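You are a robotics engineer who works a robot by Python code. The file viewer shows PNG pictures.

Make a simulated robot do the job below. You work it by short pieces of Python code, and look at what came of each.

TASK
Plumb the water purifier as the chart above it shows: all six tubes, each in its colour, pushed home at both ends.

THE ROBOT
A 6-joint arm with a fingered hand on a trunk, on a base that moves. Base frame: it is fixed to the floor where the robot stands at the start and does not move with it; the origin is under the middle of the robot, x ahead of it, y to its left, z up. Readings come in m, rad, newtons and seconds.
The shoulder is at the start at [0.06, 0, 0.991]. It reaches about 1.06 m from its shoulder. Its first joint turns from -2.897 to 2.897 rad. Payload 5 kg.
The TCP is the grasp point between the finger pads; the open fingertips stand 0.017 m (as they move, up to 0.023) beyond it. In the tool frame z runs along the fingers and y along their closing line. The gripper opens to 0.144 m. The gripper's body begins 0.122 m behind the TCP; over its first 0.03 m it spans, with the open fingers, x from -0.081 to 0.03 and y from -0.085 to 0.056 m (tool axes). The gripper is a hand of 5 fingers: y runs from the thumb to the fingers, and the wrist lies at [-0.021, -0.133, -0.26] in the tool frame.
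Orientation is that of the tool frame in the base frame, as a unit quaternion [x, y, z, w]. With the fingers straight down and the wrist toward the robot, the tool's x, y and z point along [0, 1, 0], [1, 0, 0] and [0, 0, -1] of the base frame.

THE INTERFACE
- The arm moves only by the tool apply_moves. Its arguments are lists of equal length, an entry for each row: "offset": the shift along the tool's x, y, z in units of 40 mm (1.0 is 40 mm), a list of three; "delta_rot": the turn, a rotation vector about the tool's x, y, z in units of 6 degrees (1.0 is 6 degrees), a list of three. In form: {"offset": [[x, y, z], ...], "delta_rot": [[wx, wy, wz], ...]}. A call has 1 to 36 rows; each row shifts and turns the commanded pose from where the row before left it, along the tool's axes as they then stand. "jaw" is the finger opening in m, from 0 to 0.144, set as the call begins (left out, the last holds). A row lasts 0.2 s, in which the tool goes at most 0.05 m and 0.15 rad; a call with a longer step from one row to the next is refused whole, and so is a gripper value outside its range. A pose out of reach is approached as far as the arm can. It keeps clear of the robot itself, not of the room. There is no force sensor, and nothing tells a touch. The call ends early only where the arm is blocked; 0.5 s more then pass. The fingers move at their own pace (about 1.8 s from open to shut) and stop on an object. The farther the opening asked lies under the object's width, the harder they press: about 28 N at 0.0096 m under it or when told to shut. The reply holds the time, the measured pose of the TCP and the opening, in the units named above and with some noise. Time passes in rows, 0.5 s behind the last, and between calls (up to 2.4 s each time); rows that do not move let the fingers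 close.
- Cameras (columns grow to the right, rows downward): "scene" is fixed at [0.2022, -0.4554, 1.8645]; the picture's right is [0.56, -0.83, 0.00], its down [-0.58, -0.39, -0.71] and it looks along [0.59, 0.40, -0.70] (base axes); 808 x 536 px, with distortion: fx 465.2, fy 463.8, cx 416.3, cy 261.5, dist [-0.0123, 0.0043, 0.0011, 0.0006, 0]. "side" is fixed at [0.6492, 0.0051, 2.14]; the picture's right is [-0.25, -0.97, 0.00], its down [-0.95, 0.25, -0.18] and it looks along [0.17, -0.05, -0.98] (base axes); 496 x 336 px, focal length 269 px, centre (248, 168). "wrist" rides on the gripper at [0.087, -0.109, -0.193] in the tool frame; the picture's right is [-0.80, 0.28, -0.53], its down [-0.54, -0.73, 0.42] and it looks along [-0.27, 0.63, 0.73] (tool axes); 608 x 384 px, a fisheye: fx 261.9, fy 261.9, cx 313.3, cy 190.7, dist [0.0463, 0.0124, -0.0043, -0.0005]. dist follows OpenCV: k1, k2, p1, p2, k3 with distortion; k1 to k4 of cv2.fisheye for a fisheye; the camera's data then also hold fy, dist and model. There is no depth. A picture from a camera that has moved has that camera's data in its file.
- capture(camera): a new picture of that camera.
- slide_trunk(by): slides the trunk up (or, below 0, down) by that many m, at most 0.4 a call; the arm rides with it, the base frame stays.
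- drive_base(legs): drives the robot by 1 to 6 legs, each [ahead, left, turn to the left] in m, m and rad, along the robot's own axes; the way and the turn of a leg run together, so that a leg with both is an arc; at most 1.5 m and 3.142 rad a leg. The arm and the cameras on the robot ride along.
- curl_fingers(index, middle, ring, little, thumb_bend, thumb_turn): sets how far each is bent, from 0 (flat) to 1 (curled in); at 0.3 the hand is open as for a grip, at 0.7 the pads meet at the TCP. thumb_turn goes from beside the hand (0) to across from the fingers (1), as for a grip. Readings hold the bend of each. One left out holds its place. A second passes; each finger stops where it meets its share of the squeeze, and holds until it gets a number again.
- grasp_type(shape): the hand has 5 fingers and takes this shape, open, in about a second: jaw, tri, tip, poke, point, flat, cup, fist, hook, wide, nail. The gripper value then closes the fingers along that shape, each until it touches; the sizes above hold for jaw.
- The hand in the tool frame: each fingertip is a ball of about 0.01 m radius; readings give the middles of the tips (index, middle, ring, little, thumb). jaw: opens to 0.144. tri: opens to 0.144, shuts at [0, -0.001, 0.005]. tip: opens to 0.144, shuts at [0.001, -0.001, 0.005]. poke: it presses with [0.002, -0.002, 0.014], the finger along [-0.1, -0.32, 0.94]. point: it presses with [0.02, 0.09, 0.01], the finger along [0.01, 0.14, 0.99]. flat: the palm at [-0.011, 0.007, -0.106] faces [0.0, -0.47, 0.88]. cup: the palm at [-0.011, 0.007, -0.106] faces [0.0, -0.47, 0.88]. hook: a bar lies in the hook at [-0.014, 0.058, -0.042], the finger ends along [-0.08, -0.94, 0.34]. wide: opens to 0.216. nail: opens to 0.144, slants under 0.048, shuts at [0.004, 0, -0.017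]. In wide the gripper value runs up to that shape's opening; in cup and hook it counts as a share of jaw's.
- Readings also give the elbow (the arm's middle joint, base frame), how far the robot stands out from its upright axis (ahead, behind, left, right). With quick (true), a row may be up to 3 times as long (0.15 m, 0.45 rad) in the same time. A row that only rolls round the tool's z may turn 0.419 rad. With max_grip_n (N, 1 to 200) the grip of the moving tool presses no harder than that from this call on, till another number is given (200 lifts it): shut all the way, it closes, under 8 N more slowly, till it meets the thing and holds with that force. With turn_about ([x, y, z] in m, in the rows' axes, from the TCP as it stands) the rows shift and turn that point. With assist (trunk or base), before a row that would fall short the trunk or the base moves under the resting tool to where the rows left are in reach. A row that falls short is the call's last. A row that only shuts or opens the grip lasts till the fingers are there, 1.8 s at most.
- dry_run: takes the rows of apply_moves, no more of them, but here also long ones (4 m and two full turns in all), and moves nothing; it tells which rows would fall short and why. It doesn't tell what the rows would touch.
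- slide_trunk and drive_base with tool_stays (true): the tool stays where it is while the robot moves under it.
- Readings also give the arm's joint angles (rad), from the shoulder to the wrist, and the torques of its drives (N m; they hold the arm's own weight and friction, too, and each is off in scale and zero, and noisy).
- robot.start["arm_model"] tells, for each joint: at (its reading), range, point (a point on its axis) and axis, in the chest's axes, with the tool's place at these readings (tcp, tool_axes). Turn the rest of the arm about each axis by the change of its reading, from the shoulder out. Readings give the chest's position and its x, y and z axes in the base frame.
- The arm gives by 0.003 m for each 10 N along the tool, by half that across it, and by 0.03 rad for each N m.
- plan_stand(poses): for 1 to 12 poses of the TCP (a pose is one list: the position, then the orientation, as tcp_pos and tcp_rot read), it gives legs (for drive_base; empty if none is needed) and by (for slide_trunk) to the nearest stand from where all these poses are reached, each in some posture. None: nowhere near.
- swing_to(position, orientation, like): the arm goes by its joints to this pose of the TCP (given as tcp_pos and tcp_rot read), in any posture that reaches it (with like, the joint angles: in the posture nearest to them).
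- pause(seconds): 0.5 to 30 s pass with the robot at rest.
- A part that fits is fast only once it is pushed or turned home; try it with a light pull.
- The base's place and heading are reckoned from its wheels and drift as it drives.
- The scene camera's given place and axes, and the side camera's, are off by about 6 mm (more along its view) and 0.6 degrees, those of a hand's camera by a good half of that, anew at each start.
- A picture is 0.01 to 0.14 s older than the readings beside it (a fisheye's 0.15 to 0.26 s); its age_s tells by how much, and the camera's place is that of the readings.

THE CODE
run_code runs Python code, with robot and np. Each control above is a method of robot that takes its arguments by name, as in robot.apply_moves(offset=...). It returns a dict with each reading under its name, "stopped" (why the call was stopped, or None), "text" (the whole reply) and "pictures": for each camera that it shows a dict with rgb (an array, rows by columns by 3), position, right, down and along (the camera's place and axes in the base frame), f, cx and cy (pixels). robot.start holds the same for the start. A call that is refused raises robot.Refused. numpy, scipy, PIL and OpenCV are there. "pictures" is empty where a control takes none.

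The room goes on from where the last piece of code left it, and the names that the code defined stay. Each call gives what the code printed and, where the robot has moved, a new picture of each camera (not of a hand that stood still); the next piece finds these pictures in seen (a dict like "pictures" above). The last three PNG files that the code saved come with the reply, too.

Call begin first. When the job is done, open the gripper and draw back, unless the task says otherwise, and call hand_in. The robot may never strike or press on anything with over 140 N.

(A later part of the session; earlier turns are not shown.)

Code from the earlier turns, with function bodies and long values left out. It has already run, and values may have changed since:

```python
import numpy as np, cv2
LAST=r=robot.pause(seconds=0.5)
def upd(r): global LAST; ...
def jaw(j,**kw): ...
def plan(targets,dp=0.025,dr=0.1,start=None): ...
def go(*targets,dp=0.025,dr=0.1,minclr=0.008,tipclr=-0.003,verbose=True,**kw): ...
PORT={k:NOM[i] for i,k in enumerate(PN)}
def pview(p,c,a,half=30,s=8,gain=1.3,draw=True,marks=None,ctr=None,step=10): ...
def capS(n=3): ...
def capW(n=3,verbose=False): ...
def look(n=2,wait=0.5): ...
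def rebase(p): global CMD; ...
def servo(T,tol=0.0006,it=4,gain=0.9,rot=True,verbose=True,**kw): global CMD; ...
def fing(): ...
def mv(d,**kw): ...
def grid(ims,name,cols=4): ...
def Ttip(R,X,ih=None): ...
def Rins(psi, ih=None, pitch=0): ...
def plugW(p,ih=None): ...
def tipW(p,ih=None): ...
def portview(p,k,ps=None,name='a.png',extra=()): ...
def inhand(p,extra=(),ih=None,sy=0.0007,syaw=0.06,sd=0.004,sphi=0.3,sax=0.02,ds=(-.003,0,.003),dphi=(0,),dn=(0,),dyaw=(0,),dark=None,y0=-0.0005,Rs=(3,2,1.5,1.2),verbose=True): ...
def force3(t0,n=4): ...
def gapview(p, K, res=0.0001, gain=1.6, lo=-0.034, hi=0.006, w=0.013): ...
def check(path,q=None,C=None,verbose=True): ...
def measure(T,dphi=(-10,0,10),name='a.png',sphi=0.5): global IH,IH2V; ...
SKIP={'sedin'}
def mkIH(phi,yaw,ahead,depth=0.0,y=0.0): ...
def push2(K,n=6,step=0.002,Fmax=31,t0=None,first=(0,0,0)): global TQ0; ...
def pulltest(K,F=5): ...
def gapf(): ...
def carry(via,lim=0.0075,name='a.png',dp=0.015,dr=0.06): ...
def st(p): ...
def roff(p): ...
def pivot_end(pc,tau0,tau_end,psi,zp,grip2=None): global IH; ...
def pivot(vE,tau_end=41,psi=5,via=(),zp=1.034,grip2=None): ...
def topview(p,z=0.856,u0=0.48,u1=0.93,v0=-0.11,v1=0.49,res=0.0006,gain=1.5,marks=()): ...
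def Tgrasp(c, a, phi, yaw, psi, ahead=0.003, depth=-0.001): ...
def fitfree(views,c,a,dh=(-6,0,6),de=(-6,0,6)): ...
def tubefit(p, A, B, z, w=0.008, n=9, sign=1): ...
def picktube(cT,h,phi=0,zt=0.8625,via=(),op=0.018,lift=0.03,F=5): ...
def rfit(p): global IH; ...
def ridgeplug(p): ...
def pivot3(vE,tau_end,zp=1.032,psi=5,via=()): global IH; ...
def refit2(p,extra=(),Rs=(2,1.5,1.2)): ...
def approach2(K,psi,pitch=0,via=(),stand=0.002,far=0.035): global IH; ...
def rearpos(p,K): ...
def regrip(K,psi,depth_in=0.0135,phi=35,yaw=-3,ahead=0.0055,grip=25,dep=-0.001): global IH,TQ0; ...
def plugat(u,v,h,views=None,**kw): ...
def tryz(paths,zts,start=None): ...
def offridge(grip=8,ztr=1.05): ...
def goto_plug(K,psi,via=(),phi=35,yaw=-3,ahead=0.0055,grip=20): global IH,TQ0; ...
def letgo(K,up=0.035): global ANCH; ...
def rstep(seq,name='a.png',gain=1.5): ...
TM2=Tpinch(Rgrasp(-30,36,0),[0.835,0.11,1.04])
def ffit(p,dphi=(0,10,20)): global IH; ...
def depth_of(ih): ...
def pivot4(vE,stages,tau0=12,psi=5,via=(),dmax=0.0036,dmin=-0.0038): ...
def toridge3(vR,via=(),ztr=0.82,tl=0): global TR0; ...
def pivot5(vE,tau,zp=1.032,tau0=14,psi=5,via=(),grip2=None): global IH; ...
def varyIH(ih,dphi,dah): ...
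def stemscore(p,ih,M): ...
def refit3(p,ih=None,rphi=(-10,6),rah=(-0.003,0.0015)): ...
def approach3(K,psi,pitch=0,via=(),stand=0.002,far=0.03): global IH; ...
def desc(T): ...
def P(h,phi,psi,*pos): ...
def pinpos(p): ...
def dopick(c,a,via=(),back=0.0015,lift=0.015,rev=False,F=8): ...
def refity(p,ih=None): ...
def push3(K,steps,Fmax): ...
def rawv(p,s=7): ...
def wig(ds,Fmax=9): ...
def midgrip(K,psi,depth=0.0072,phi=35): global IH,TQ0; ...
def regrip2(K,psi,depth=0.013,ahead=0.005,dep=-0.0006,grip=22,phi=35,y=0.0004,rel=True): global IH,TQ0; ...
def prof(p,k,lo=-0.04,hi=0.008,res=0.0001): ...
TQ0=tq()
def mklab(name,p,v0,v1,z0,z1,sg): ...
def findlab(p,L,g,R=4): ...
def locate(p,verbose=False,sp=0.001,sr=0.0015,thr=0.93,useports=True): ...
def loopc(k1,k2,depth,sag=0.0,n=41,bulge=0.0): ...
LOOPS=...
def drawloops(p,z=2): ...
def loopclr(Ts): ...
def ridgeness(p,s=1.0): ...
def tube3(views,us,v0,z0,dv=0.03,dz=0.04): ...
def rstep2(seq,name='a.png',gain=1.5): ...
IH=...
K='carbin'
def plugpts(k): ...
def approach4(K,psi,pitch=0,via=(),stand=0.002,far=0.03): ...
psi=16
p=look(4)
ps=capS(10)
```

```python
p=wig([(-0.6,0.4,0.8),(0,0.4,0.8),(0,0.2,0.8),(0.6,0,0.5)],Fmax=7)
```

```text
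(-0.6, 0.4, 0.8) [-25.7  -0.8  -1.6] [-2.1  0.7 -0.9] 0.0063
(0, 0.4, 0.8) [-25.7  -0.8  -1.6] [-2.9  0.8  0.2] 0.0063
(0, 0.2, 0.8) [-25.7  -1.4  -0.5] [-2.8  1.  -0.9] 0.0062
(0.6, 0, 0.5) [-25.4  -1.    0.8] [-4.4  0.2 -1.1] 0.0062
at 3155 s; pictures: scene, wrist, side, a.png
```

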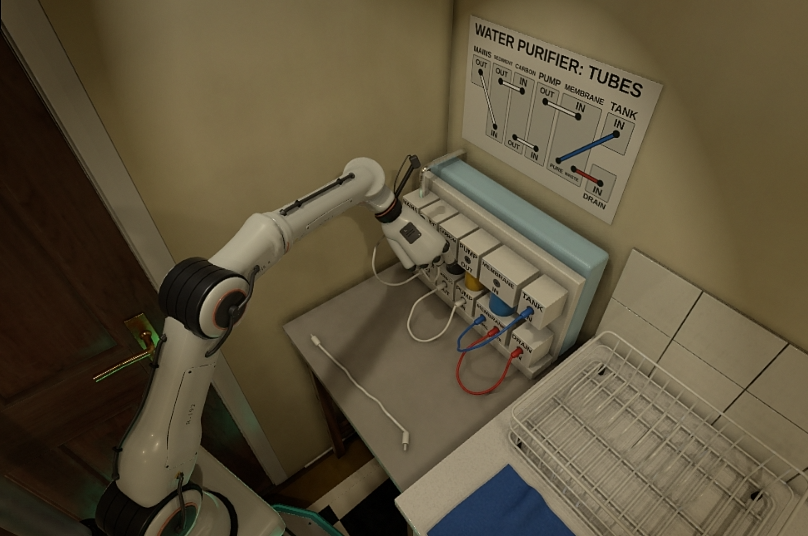

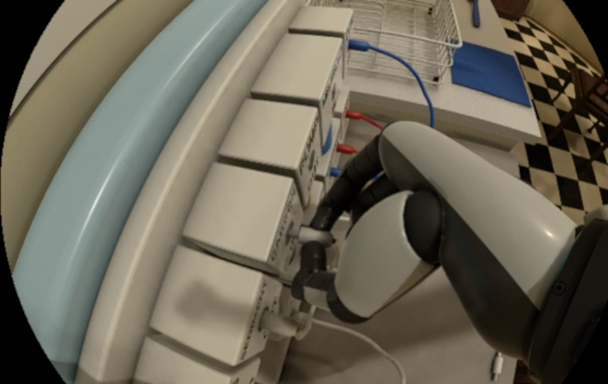

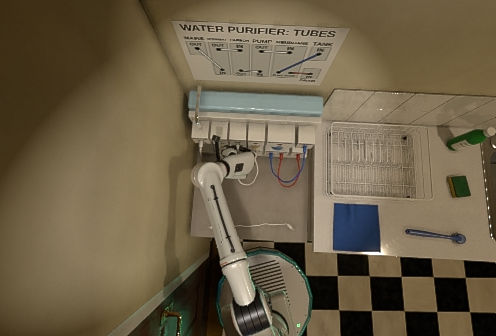

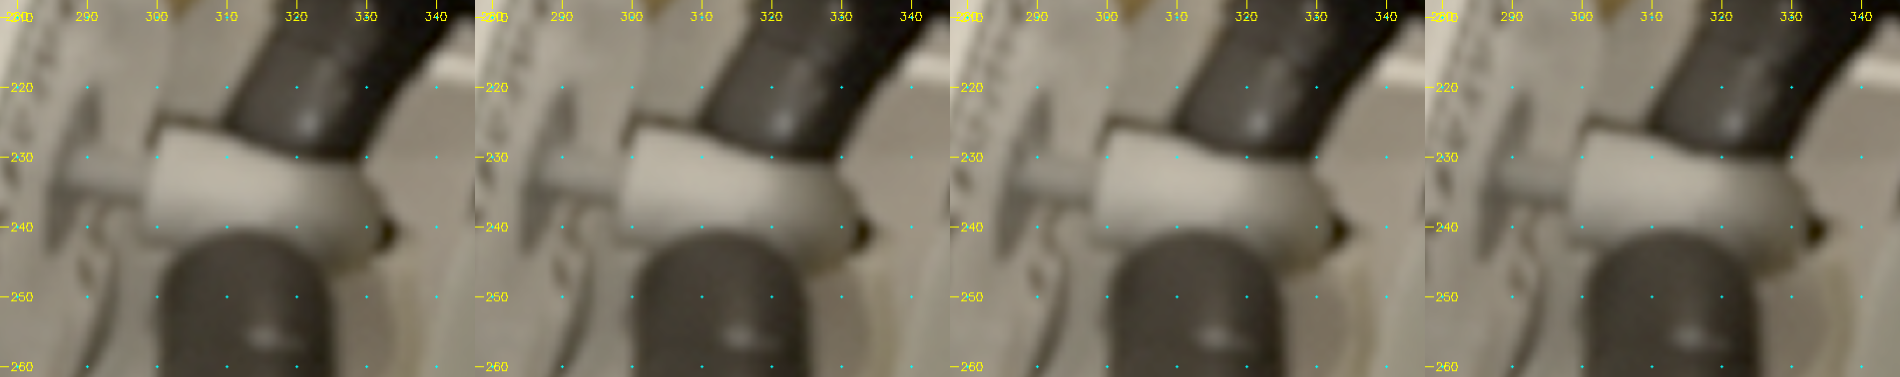

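```python
def wig2(ds,Fmax=9):
    ims=[];g=[]
    for d in ds:
        mv(np.array(d)/1000,dp=0.002,minclr=-0.03,tipclr=-0.03);p=look(3);F=force3(TQ0,1)[0];print(d,pinpos(p),F,LAST['opening'],p['nports']);ims.append(cv2.resize(rawv(p),(400,318)));g.append(gapview(p,K))
        if -F[0]>Fmax:break
    grid(ims+g,'a.png',len(ims));return p
p=wig2([(-0.9,0.5,-1.0),(0,0.5,-1.0),(0.3,0.3,-0.8),(1.0,0,0)],Fmax=7)
```

```text
(-0.9, 0.5, -1.0) [-25.6  -0.8   0.2] [-1.9  0.5 -0.1] 0.0062 1
(0, 0.5, -1.0) [-25.6  -0.6  -0.7] [-2.3  1.   1. ] 0.0062 1
(0.3, 0.3, -0.8) [-25.6  -0.1  -1.2] [-2.   0.1 -0.8] 0.0062 1
(1.0, 0, 0) [-24.7   0.2  -1.9] [-4.1 -0.2  0.5] 0.0062 1
at 3161 s; pictures: scene, wrist, side, a.png
```

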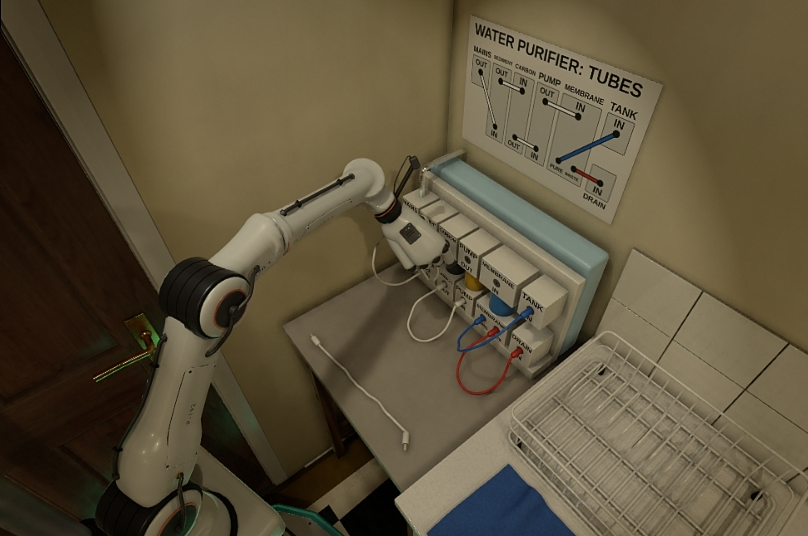

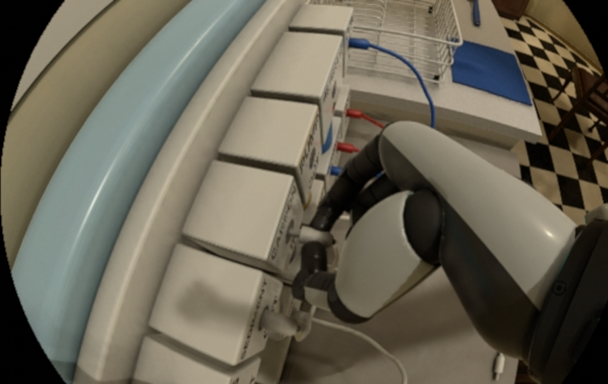

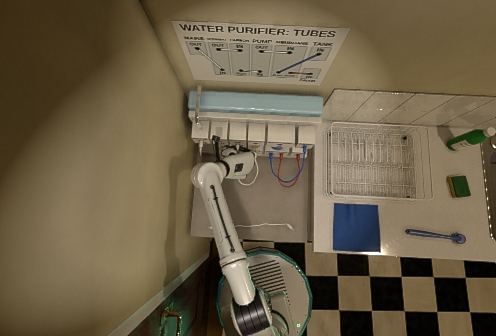

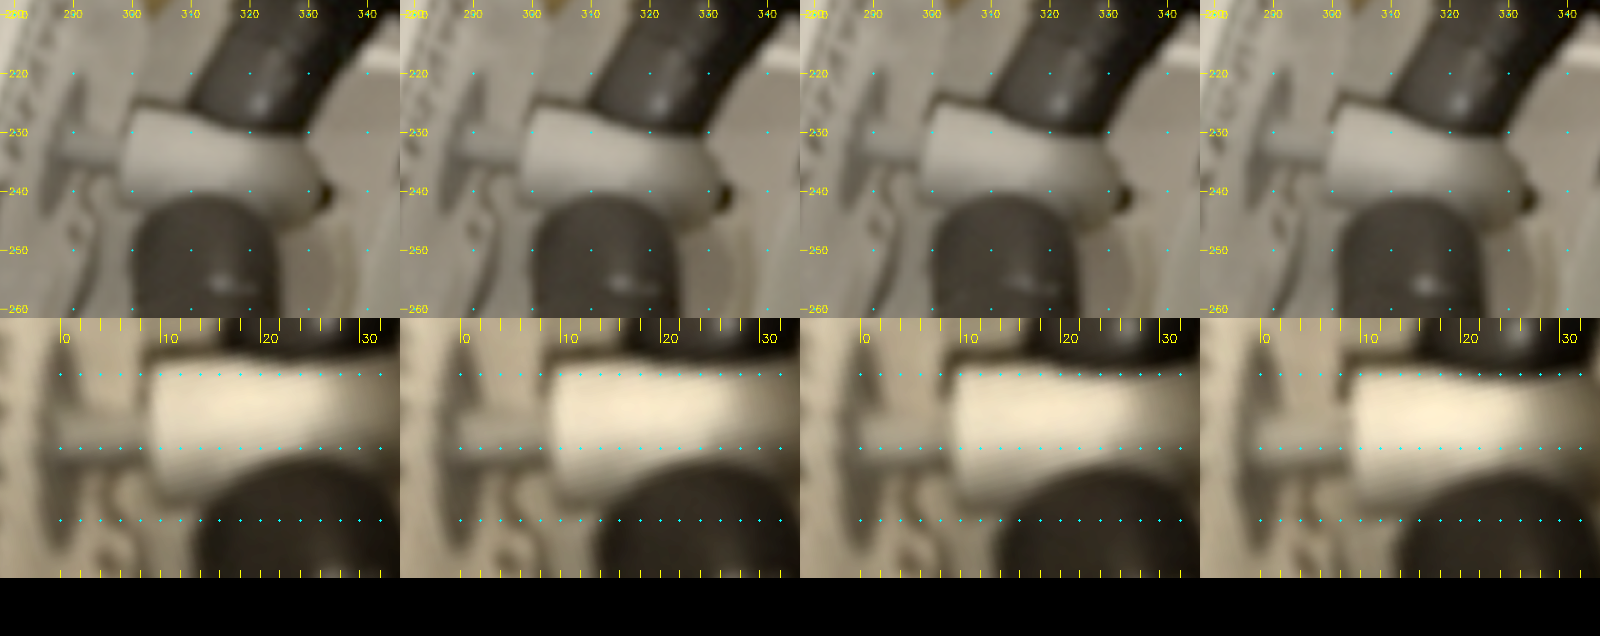

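```python
p=wig2([(-2,0,0),(-2,0,0),(-2.5,0,0),(-4,0,0)],Fmax=9);print(fing(),gapf())
```

```text
(-2, 0, 0) [-25.7  -0.2  -1.3] [ 1.3 -0.2  0.9] 0.0057 1
(-2, 0, 0) [-28.6   0.9  -1.8] [-0.5  0.2  0.2] 0.0058 1
(-2.5, 0, 0) [-29.9   1.3  -2.2] [ 0.1  0.  -0.4] 0.0055 3
(-4, 0, 0) [-33.7   1.6  -2.5] [ 0.3  0.3 -0. ] 0.0055 3
open 0.0055 idx [0.0048, 0.0124, -0.017] th [0.003, -0.014, -0.0182] tq [-0.83, -31.56, -1.04, -15.4, -2.06, -1.05, -0.02] 6.399999999999999
at 3167 s; pictures: scene, wrist, side, a.png
```

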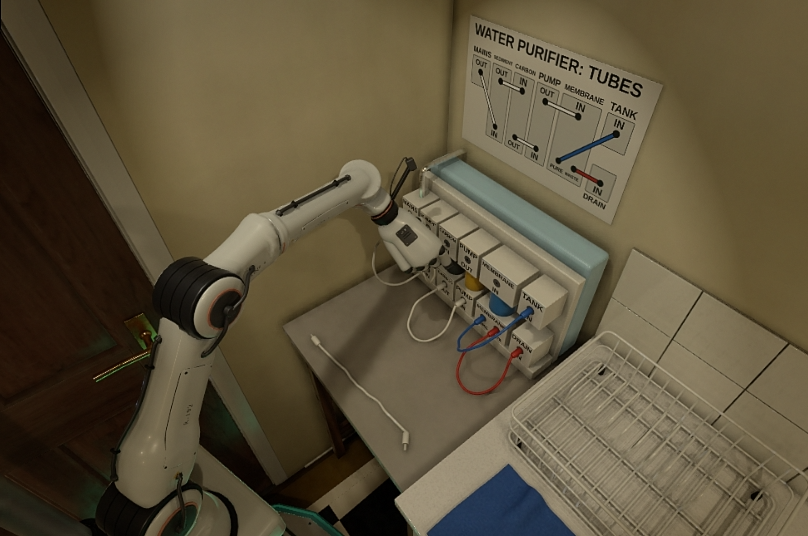

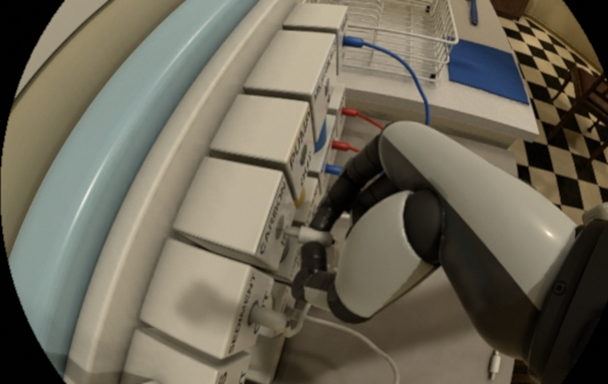

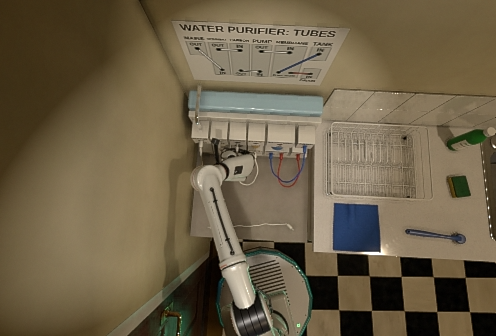

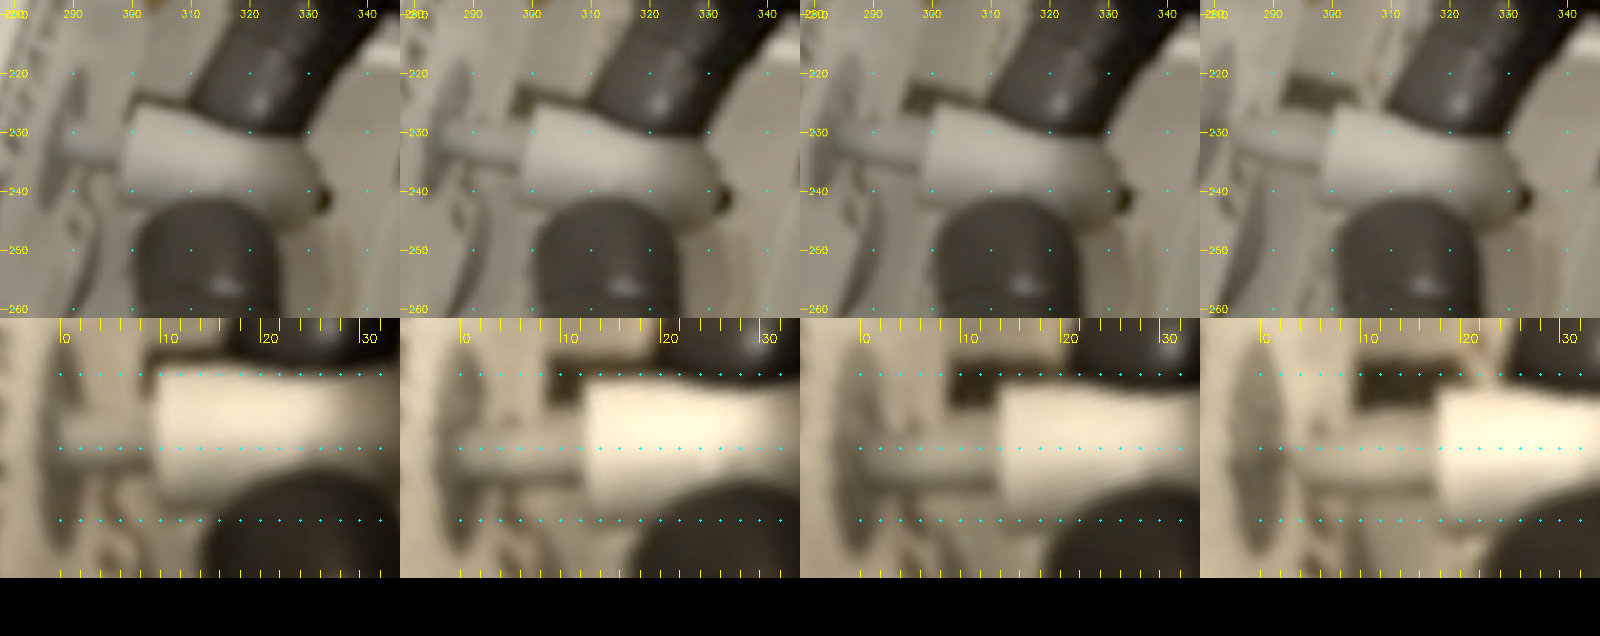

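```python
mv([-0.02,0,0],dp=0.008);ok=carry([P(-10,33,8,0.84,0.19,1.07)],lim=0.003,dp=0.012,name='b.png')
IH=mkIH(31,-1,0.0015,0.0,-0.0005);p=measure(TM2,dphi=(-10,0,10));ps=capS(10)
for dn in (-0.003,0,0.003):
    g=mkIH(31,-1,0.0015,dn,-0.0005);inhand(p,[ps],ih=g,dphi=(-8,0,8),ds=(-.001,.001),dn=(-.001,.001),sphi=.5,syaw=.2,sy=.002,Rs=(1.5,1.2,1.0))
```

```text
open 0.0055 gap 6.4 [0.847 0.191 1.054]
open 0.0055 idx [0.0048, 0.0124, -0.017] th [0.003, -0.014, -0.0182] tq [-0.64, -31.09, -0.76, -13.45, -2.69, -0.44, -0.12] ports 5
in hand c [  5.8   0.1 -14.9] phi 24.8 yaw -1.8 depth 1.0 ahead 2.9 score 69.0
in hand c [  6.    1.  -16.3] phi 29.3 yaw -4.3 depth -0.6 ahead 2.5 score 68.0
in hand c [  5.7   0.1 -14.8] phi 24.4 yaw -1.9 depth 1.1 ahead 2.9 score 67.4
in hand c [  5.7  -0.  -14.6] phi 24.1 yaw -1.5 depth 1.3 ahead 2.9 score 67.1
at 3173 s; pictures: scene, wrist, side, b.png, a.png
```

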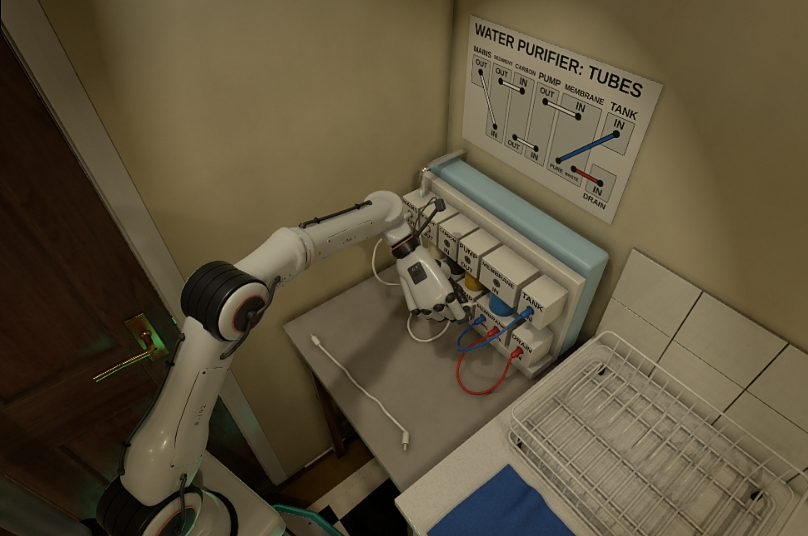

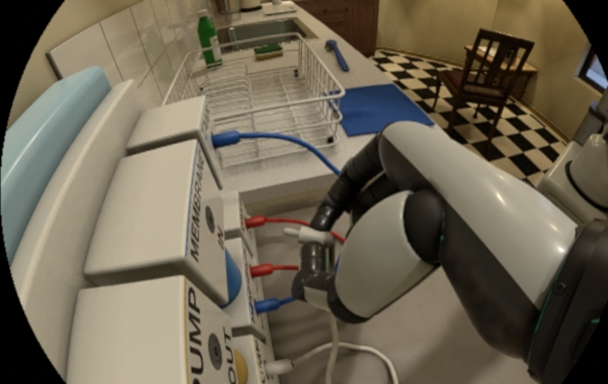

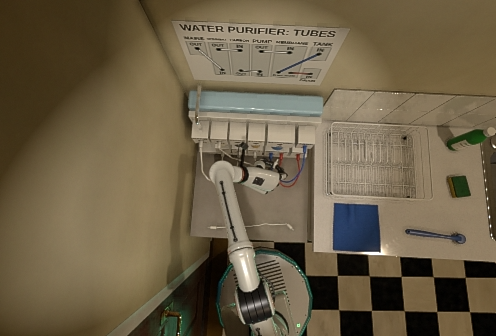

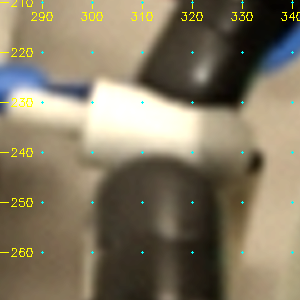

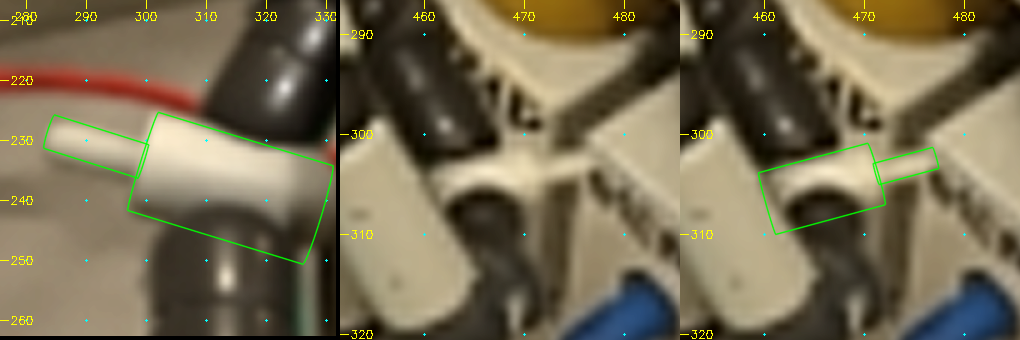

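```python
TM3=TM2.copy();TM3[:3,3]+=[-0.105,0.025,-0.012];print(loopclr(plan([TM3])))
go(TM3,dp=0.012,verbose=False);p=look(4);rebase(p);ps=capS(12);print(fing(),p['nports'])
R_=[]
for dn,f in ((-0.002,32),(0,28),(0.002,22)):
    g=mkIH(f,-2,0.0025,dn,0.0);R_.append(inhand(p,[ps],ih=g,dphi=(-4,4),ds=(-.001,.001),dn=(-.001,.001),sphi=.5,syaw=.2,sy=.002,Rs=(1.5,1.2,1.0)))
ih,c,a=R_[1];grid([pview(p,c,a,28,6,gain=1.4),pview(ps,c,a,14,14,gain=1.5,draw=False),pview(ps,c,a,14,14,gain=1.5)],'a.png',4)
```

```text
{'blue': (0.041, 'iDIP'), 'red': (0.115, 'itip'), 'cp': (0.112, 'tIP'), 'ms': (0.137, 'wrist'), 'sedplug': (0.136, 'flange')}
open 0.0049 idx [0.0046, 0.0126, -0.0154] th [0.0044, -0.0149, -0.0184] tq [-0.36, -25.31, -0.69, -12.6, -2.37, 0.1, -0.07] 7
in hand c [  5.6   0.4 -15.1] phi 26.4 yaw -1.3 depth 0.8 ahead 2.7 score 75.5
in hand c [  5.9   0.6 -14.4] phi 24.7 yaw -1.8 depth 1.3 ahead 3.2 score 76.8
in hand c [  5.8   0.4 -14.9] phi 27.0 yaw -1.5 depth 0.8 ahead 3.0 score 74.3
at 3176 s; pictures: scene, wrist, side, a.png
```

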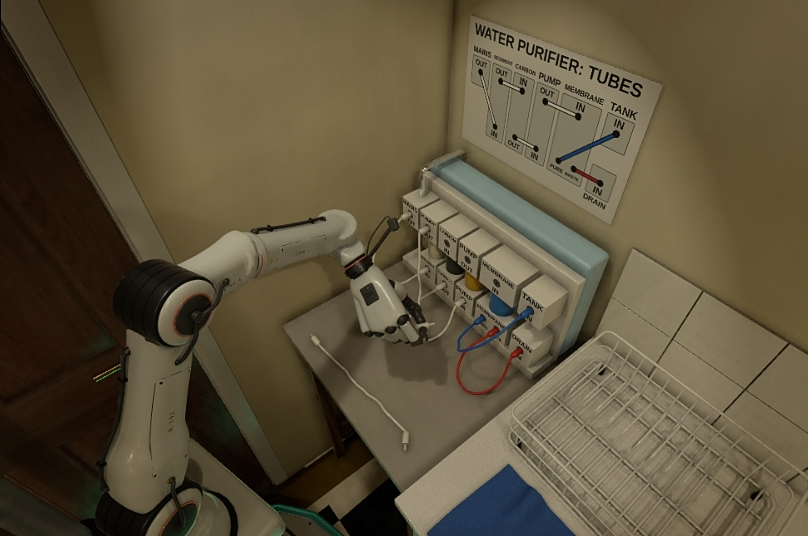

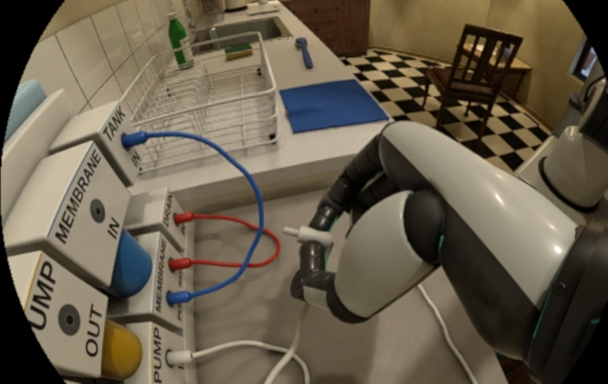

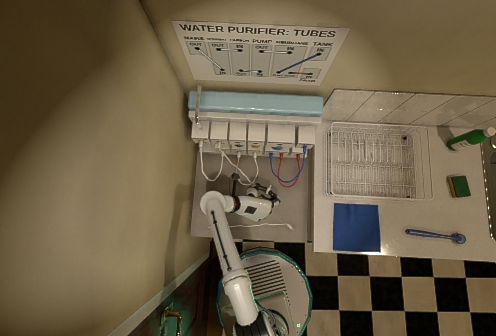

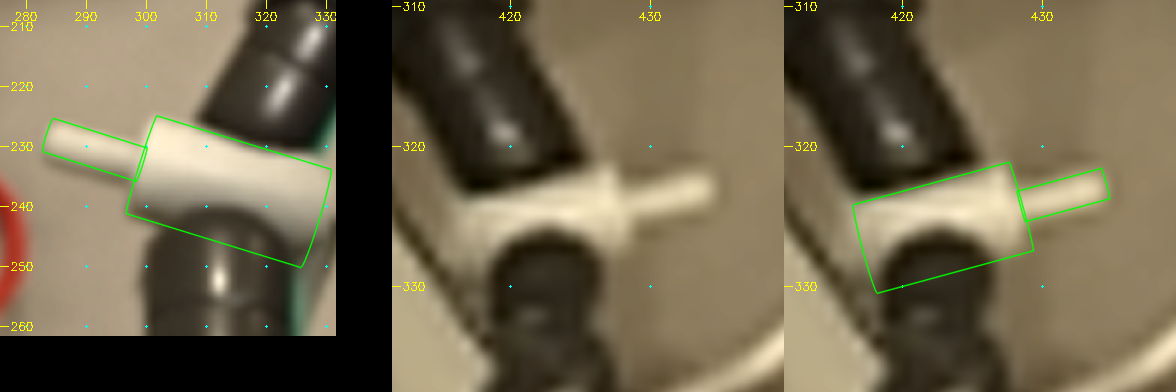

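```python
IH=mkIH(26,-1.5,0.0029,0.001,0.0009);IH2V=IH;print(IH);SKIP.discard(K)
p=approach4(K,psi,pitch=1,via=[P(-10,30,8,0.83,0.20,1.065)]);grid([gapview(p,K)],'c.png')
```

```text
(array([ 0.00566724,  0.00032409, -0.01483037]), array([ 0.89848605, -0.02617695,  0.43822093]))
{'err': np.float64(0.0), 'margin': np.float64(0.56), 'maxdq': np.float64(0.11), 'minq6': np.float64(1.46), 'q': array([-0.08,  0.68,  1.01, -0.99,  1.53,  1.85]), 'tips': (0.0101, 'itip', 'pur', 11), 'body': (0.0117, 'iDIP', 'pur', 11)}
tether 0.25
stem fit dphi 3.5 dahead -0.0 score 164
score 166 dy 1.8 dyaw -7 dah 0.6
servo 0 left mm [ 0.3 -0.6  0.6] deg [0.29 0.31 0.16] ports 2
servo 3 left mm [ 1.1 -1.  -0.5] deg [0.24 0.33 0.18] ports 0
tip-port [-3.2  0.9  0.7] pitch 1.3 open 0.0051 idx [0.0063, 0.0107, -0.0162] th [0.0024, -0.0155, -0.016] tq [-0.71, -32.47, -1.26, -15.47, -1.94, -1.14, -0.08]
score 117 dy -0.6 dyaw -6 dah 1.2
at 3186 s; pictures: scene, wrist, side, a.png, b.png, c.png
```

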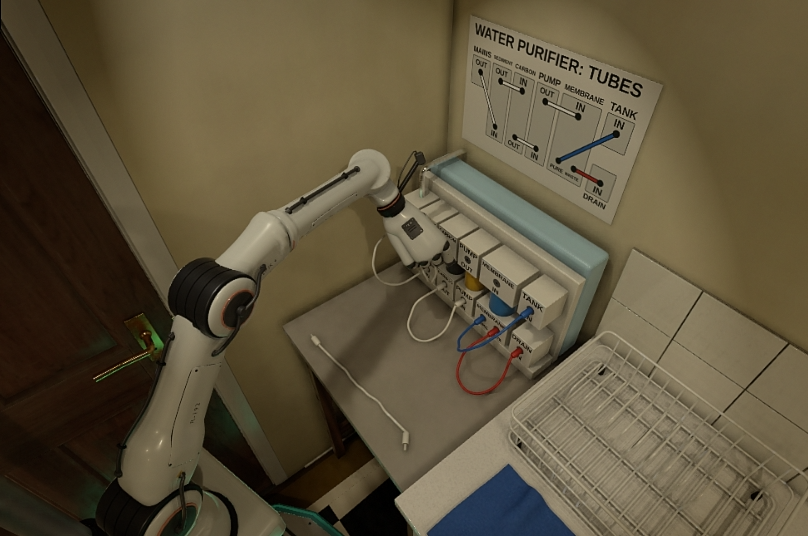

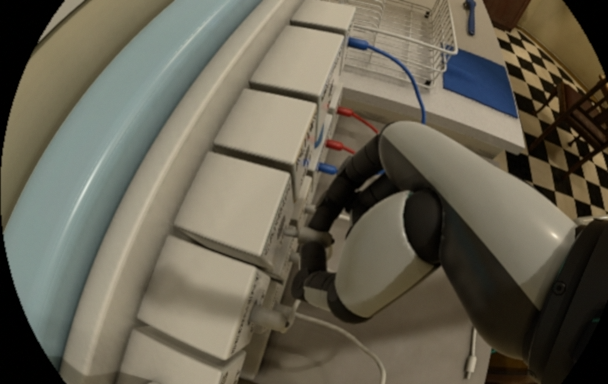

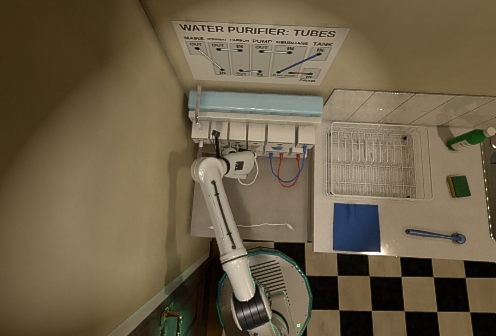

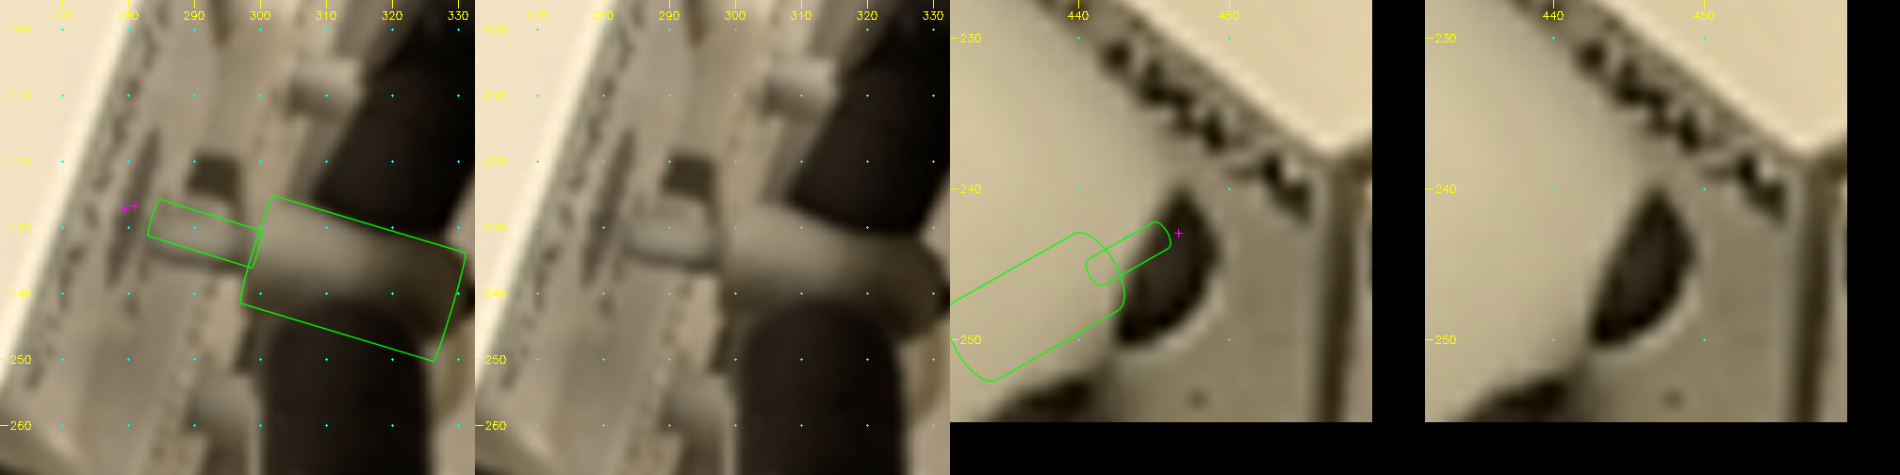

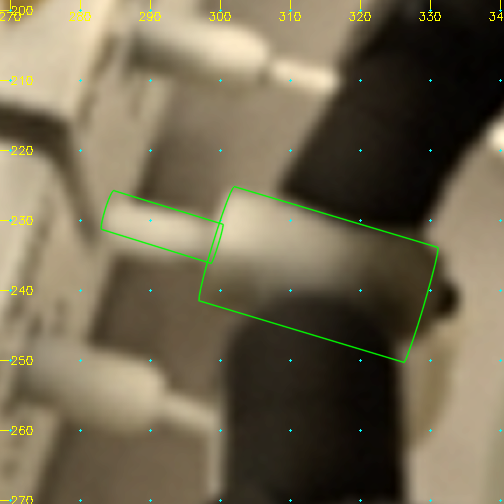

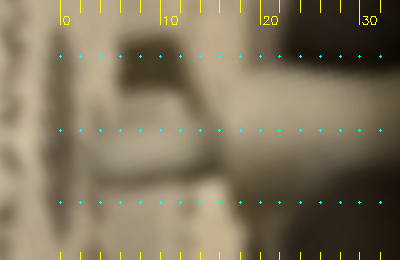

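```python
jaw(0.0,max_grip_n=13);upd(robot.pause(seconds=0.8));p=look(3);print(fing(),pinpos(p));grid([rawv(p)],'b.png')
SKIP.add(K);p=push2(K,n=7,step=0.0014,Fmax=4.2,first=(0,-0.0001,0.0));print(force3(TQ0,2)[0])
```

```text
open 0.0053 idx [0.0045, 0.0099, -0.017] th [0.0044, -0.0152, -0.0167] tq [-0.16, -32.02, -1.0, -15.27, -1.98, -1.22, -0.14] [-32.9   1.    1.2]
0 [-1.1  1.3  0.1] F -0.6 open 0.0053 x 0.0045 0.0044
1 [-0.2  2.3  0.5] F -0.5 open 0.0053 x 0.0045 0.0044
2 [ 0.8 -0.2  0.9] F -0.4 open 0.0053 x 0.0045 0.0044
3 [2.6 0.8 0.5] F -0.3 open 0.0053 x 0.0045 0.0044
4 [ 1.6 -0.4 -0.4] F 1.9 open 0.0053 x 0.0045 0.0044
5 [4.6 0.4 0. ] F 1.8 open 0.0053 x 0.0045 0.0044
6 [4.6 0.3 0.5] F 4.1 open 0.0053 x 0.0045 0.0044
[-3.9 -1.  -0.2]
at 3196 s; pictures: scene, wrist, side, b.png, a.png
```

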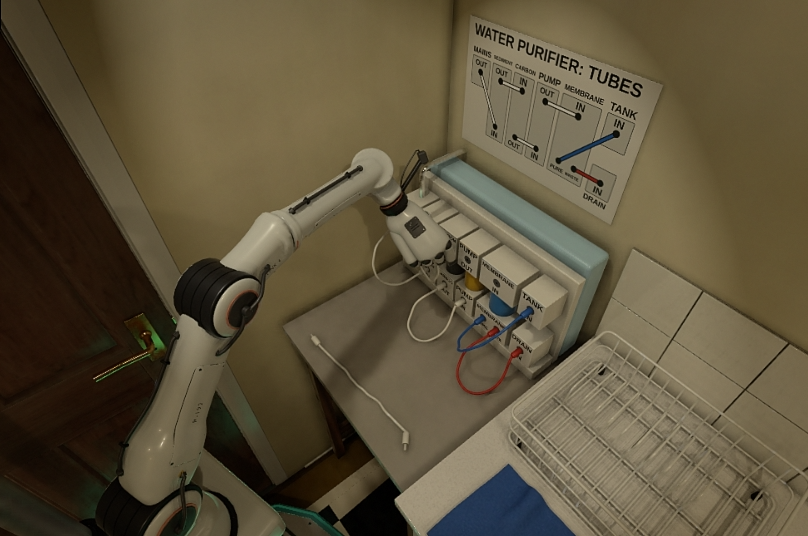

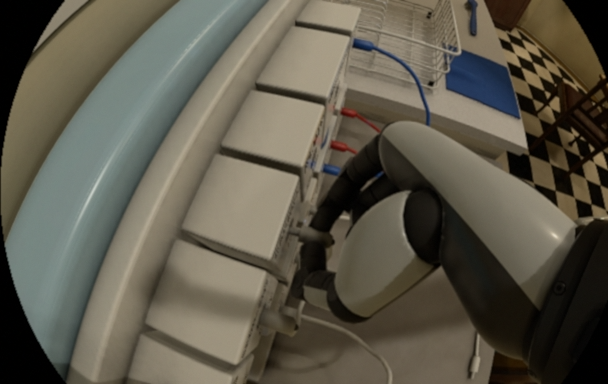

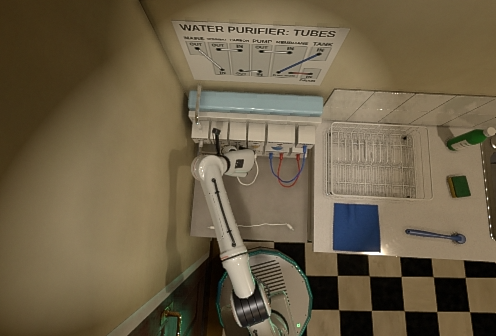

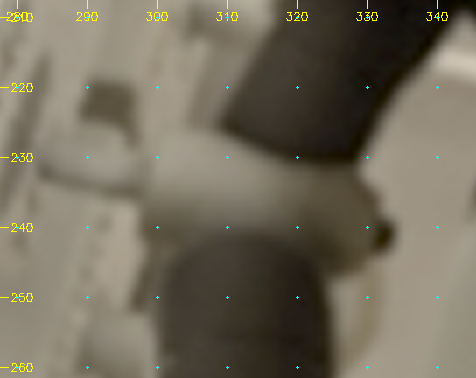

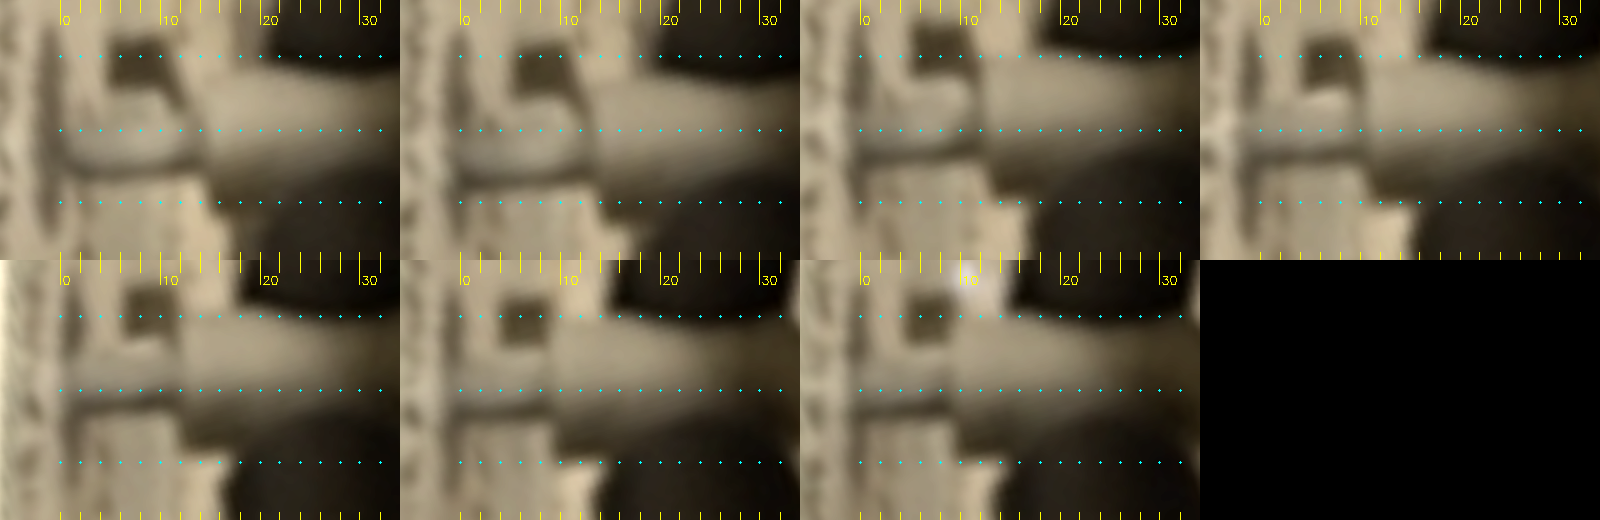

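```python
p=wig2([(1.0,0,0.4),(1.0,0,0.5),(0.6,0,0.8),(0.4,0,0.8)],Fmax=7.5)
```

```text
(1.0, 0, 0.4) [-23.8   0.4   0.8] [-2.4 -0.9 -0.3] 0.0052 0
(1.0, 0, 0.5) [-23.3   1.6   1.4] [-2.5 -1.9 -1.1] 0.005 0
(0.6, 0, 0.8) [-21.1   1.1   2.7] [-3.8 -1.8 -1.4] 0.005 0
(0.4, 0, 0.8) [-21.1   1.3   3.1] [-3.1 -2.2 -2.3] 0.005 0
at 3202 s; pictures: scene, wrist, side, a.png
```

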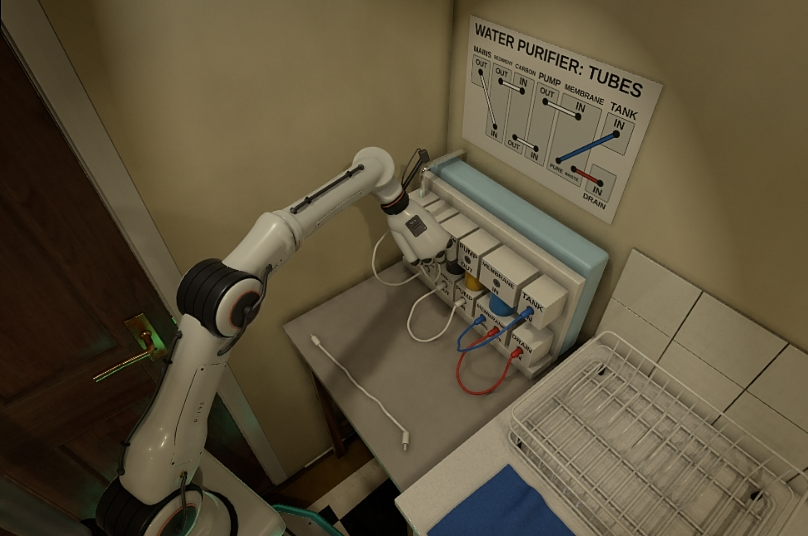

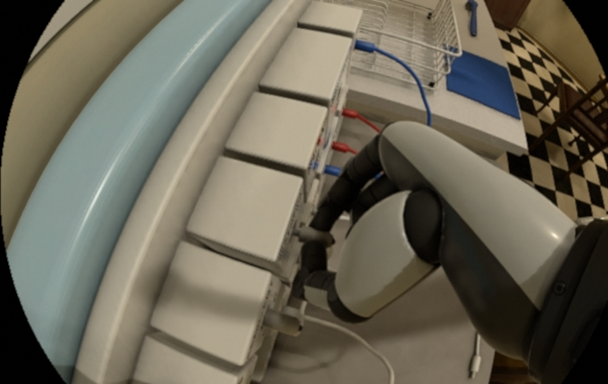

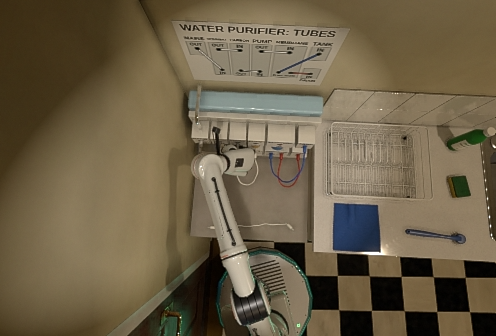

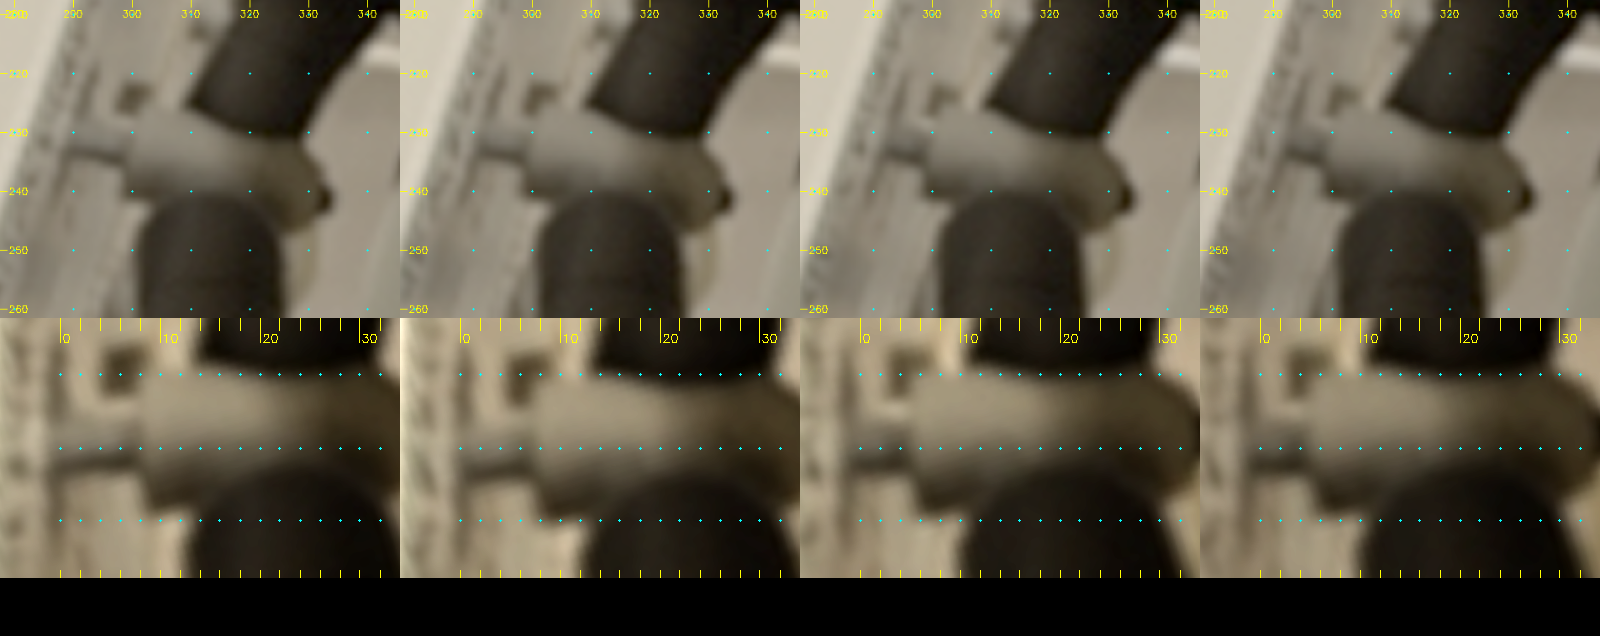

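```python
p=wig2([(1.0,-0.3,-0.8),(1.0,-0.3,-0.4),(0.8,0,0)],Fmax=6.5)
```

```text
(1.0, -0.3, -0.8) [-20.5   0.9   2.9] [-6.6 -1.1 -1.7] 0.005 0
at 3204 s; pictures: scene, wrist, side, a.png
```

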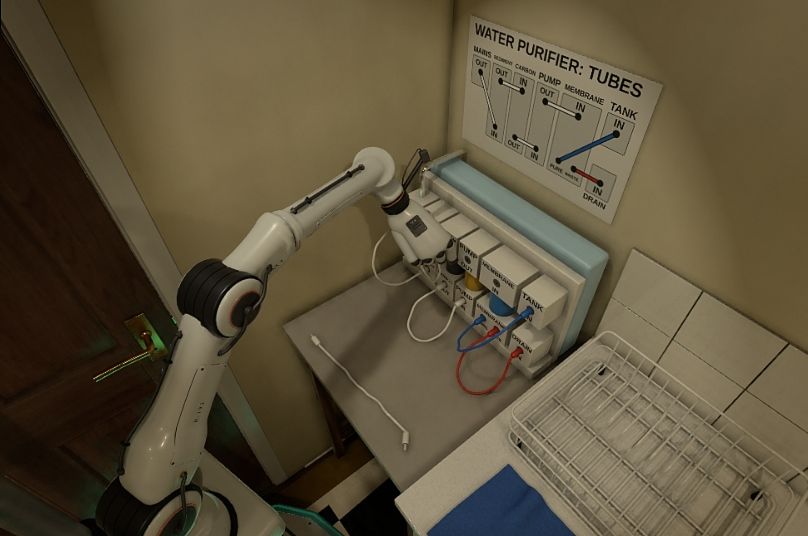

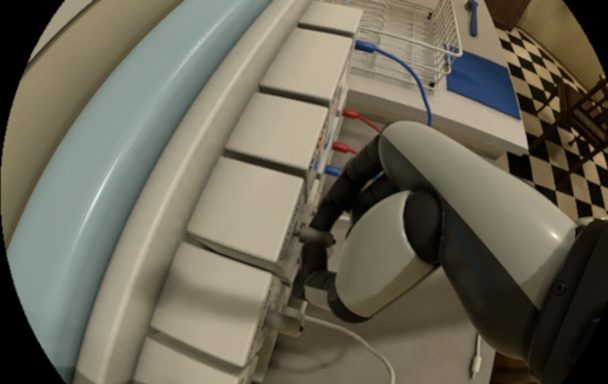

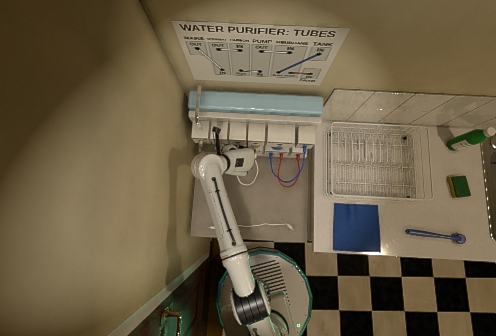

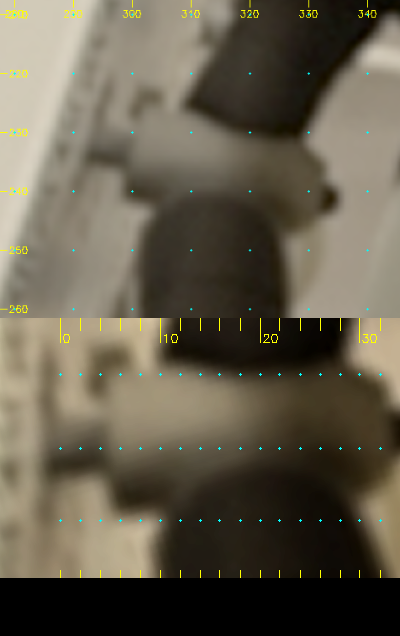

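```python
p=regrip2(K,psi,depth=0.009,grip=23);print(p['nports'])
```

```text
2.0 
servo 1 left mm [-0.1  0.6  0.1] deg [ 0.12 -0.07  0.01] ports 1
[-22.8  -0.   -0.6]
open 0.0076 idx [0.0055, 0.0132, -0.0156] th [0.0032, -0.0159, -0.0184] tq [0.07, -32.67, -1.22, -15.91, -2.43, -0.91, -0.06] [ 0.5  1.  -1.8] [-21.8   0.2  -0.4]
0
at 3215 s; pictures: scene, wrist, side, b.png
```

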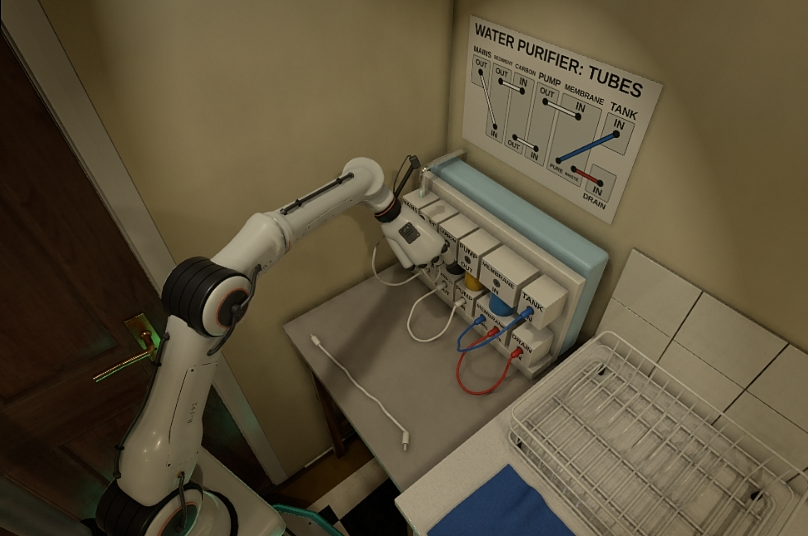

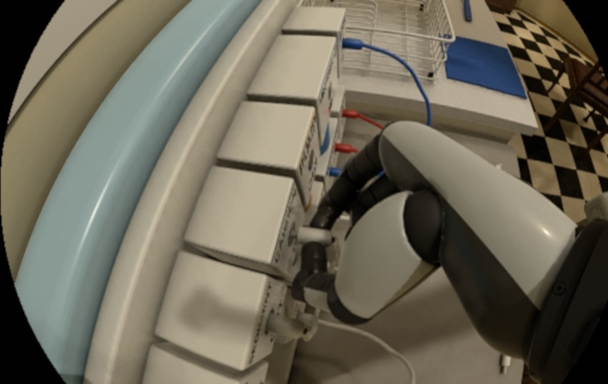

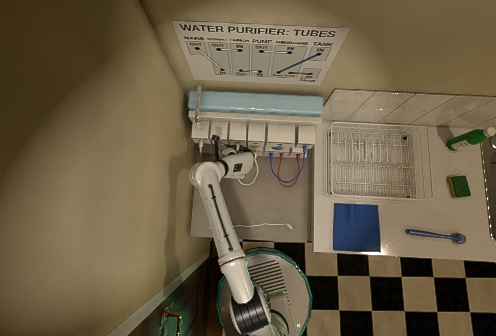

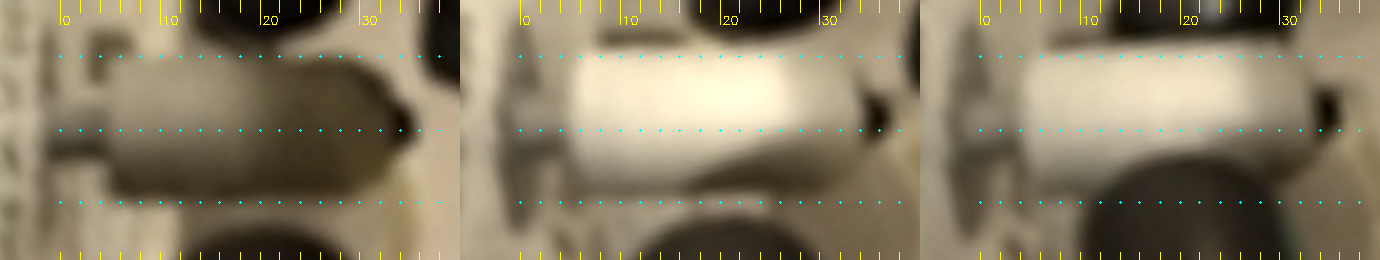

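```python
p=push2(K,n=10,step=0.0018,Fmax=17.5,t0=1,first=(0,0.0008,0))
```

```text
0 [10.4 -0.  -0.1] F 3.7 open 0.0076 x 0.0055 0.0033
1 [10.4 -1.4 -1.3] F 8.7 open 0.0077 x 0.0055 0.0026
2 [11.1 -0.3  0.2] F 11.0 open 0.0079 x 0.0055 0.0026
3 [14.5  0.  -1.4] F 14.1 open 0.008 x 0.0055 0.0022
4 [16.  -1.6 -1. ] F 13.5 open 0.008 x 0.0055 0.0022
5 [18.3 -0.3 -1.7] F 12.6 open 0.0079 x 0.0055 0.003
6 [19.  -1.1 -0.1] F 17.8 open 0.0078 x 0.0055 0.0014
at 3222 s; pictures: scene, wrist, side, a.png
```

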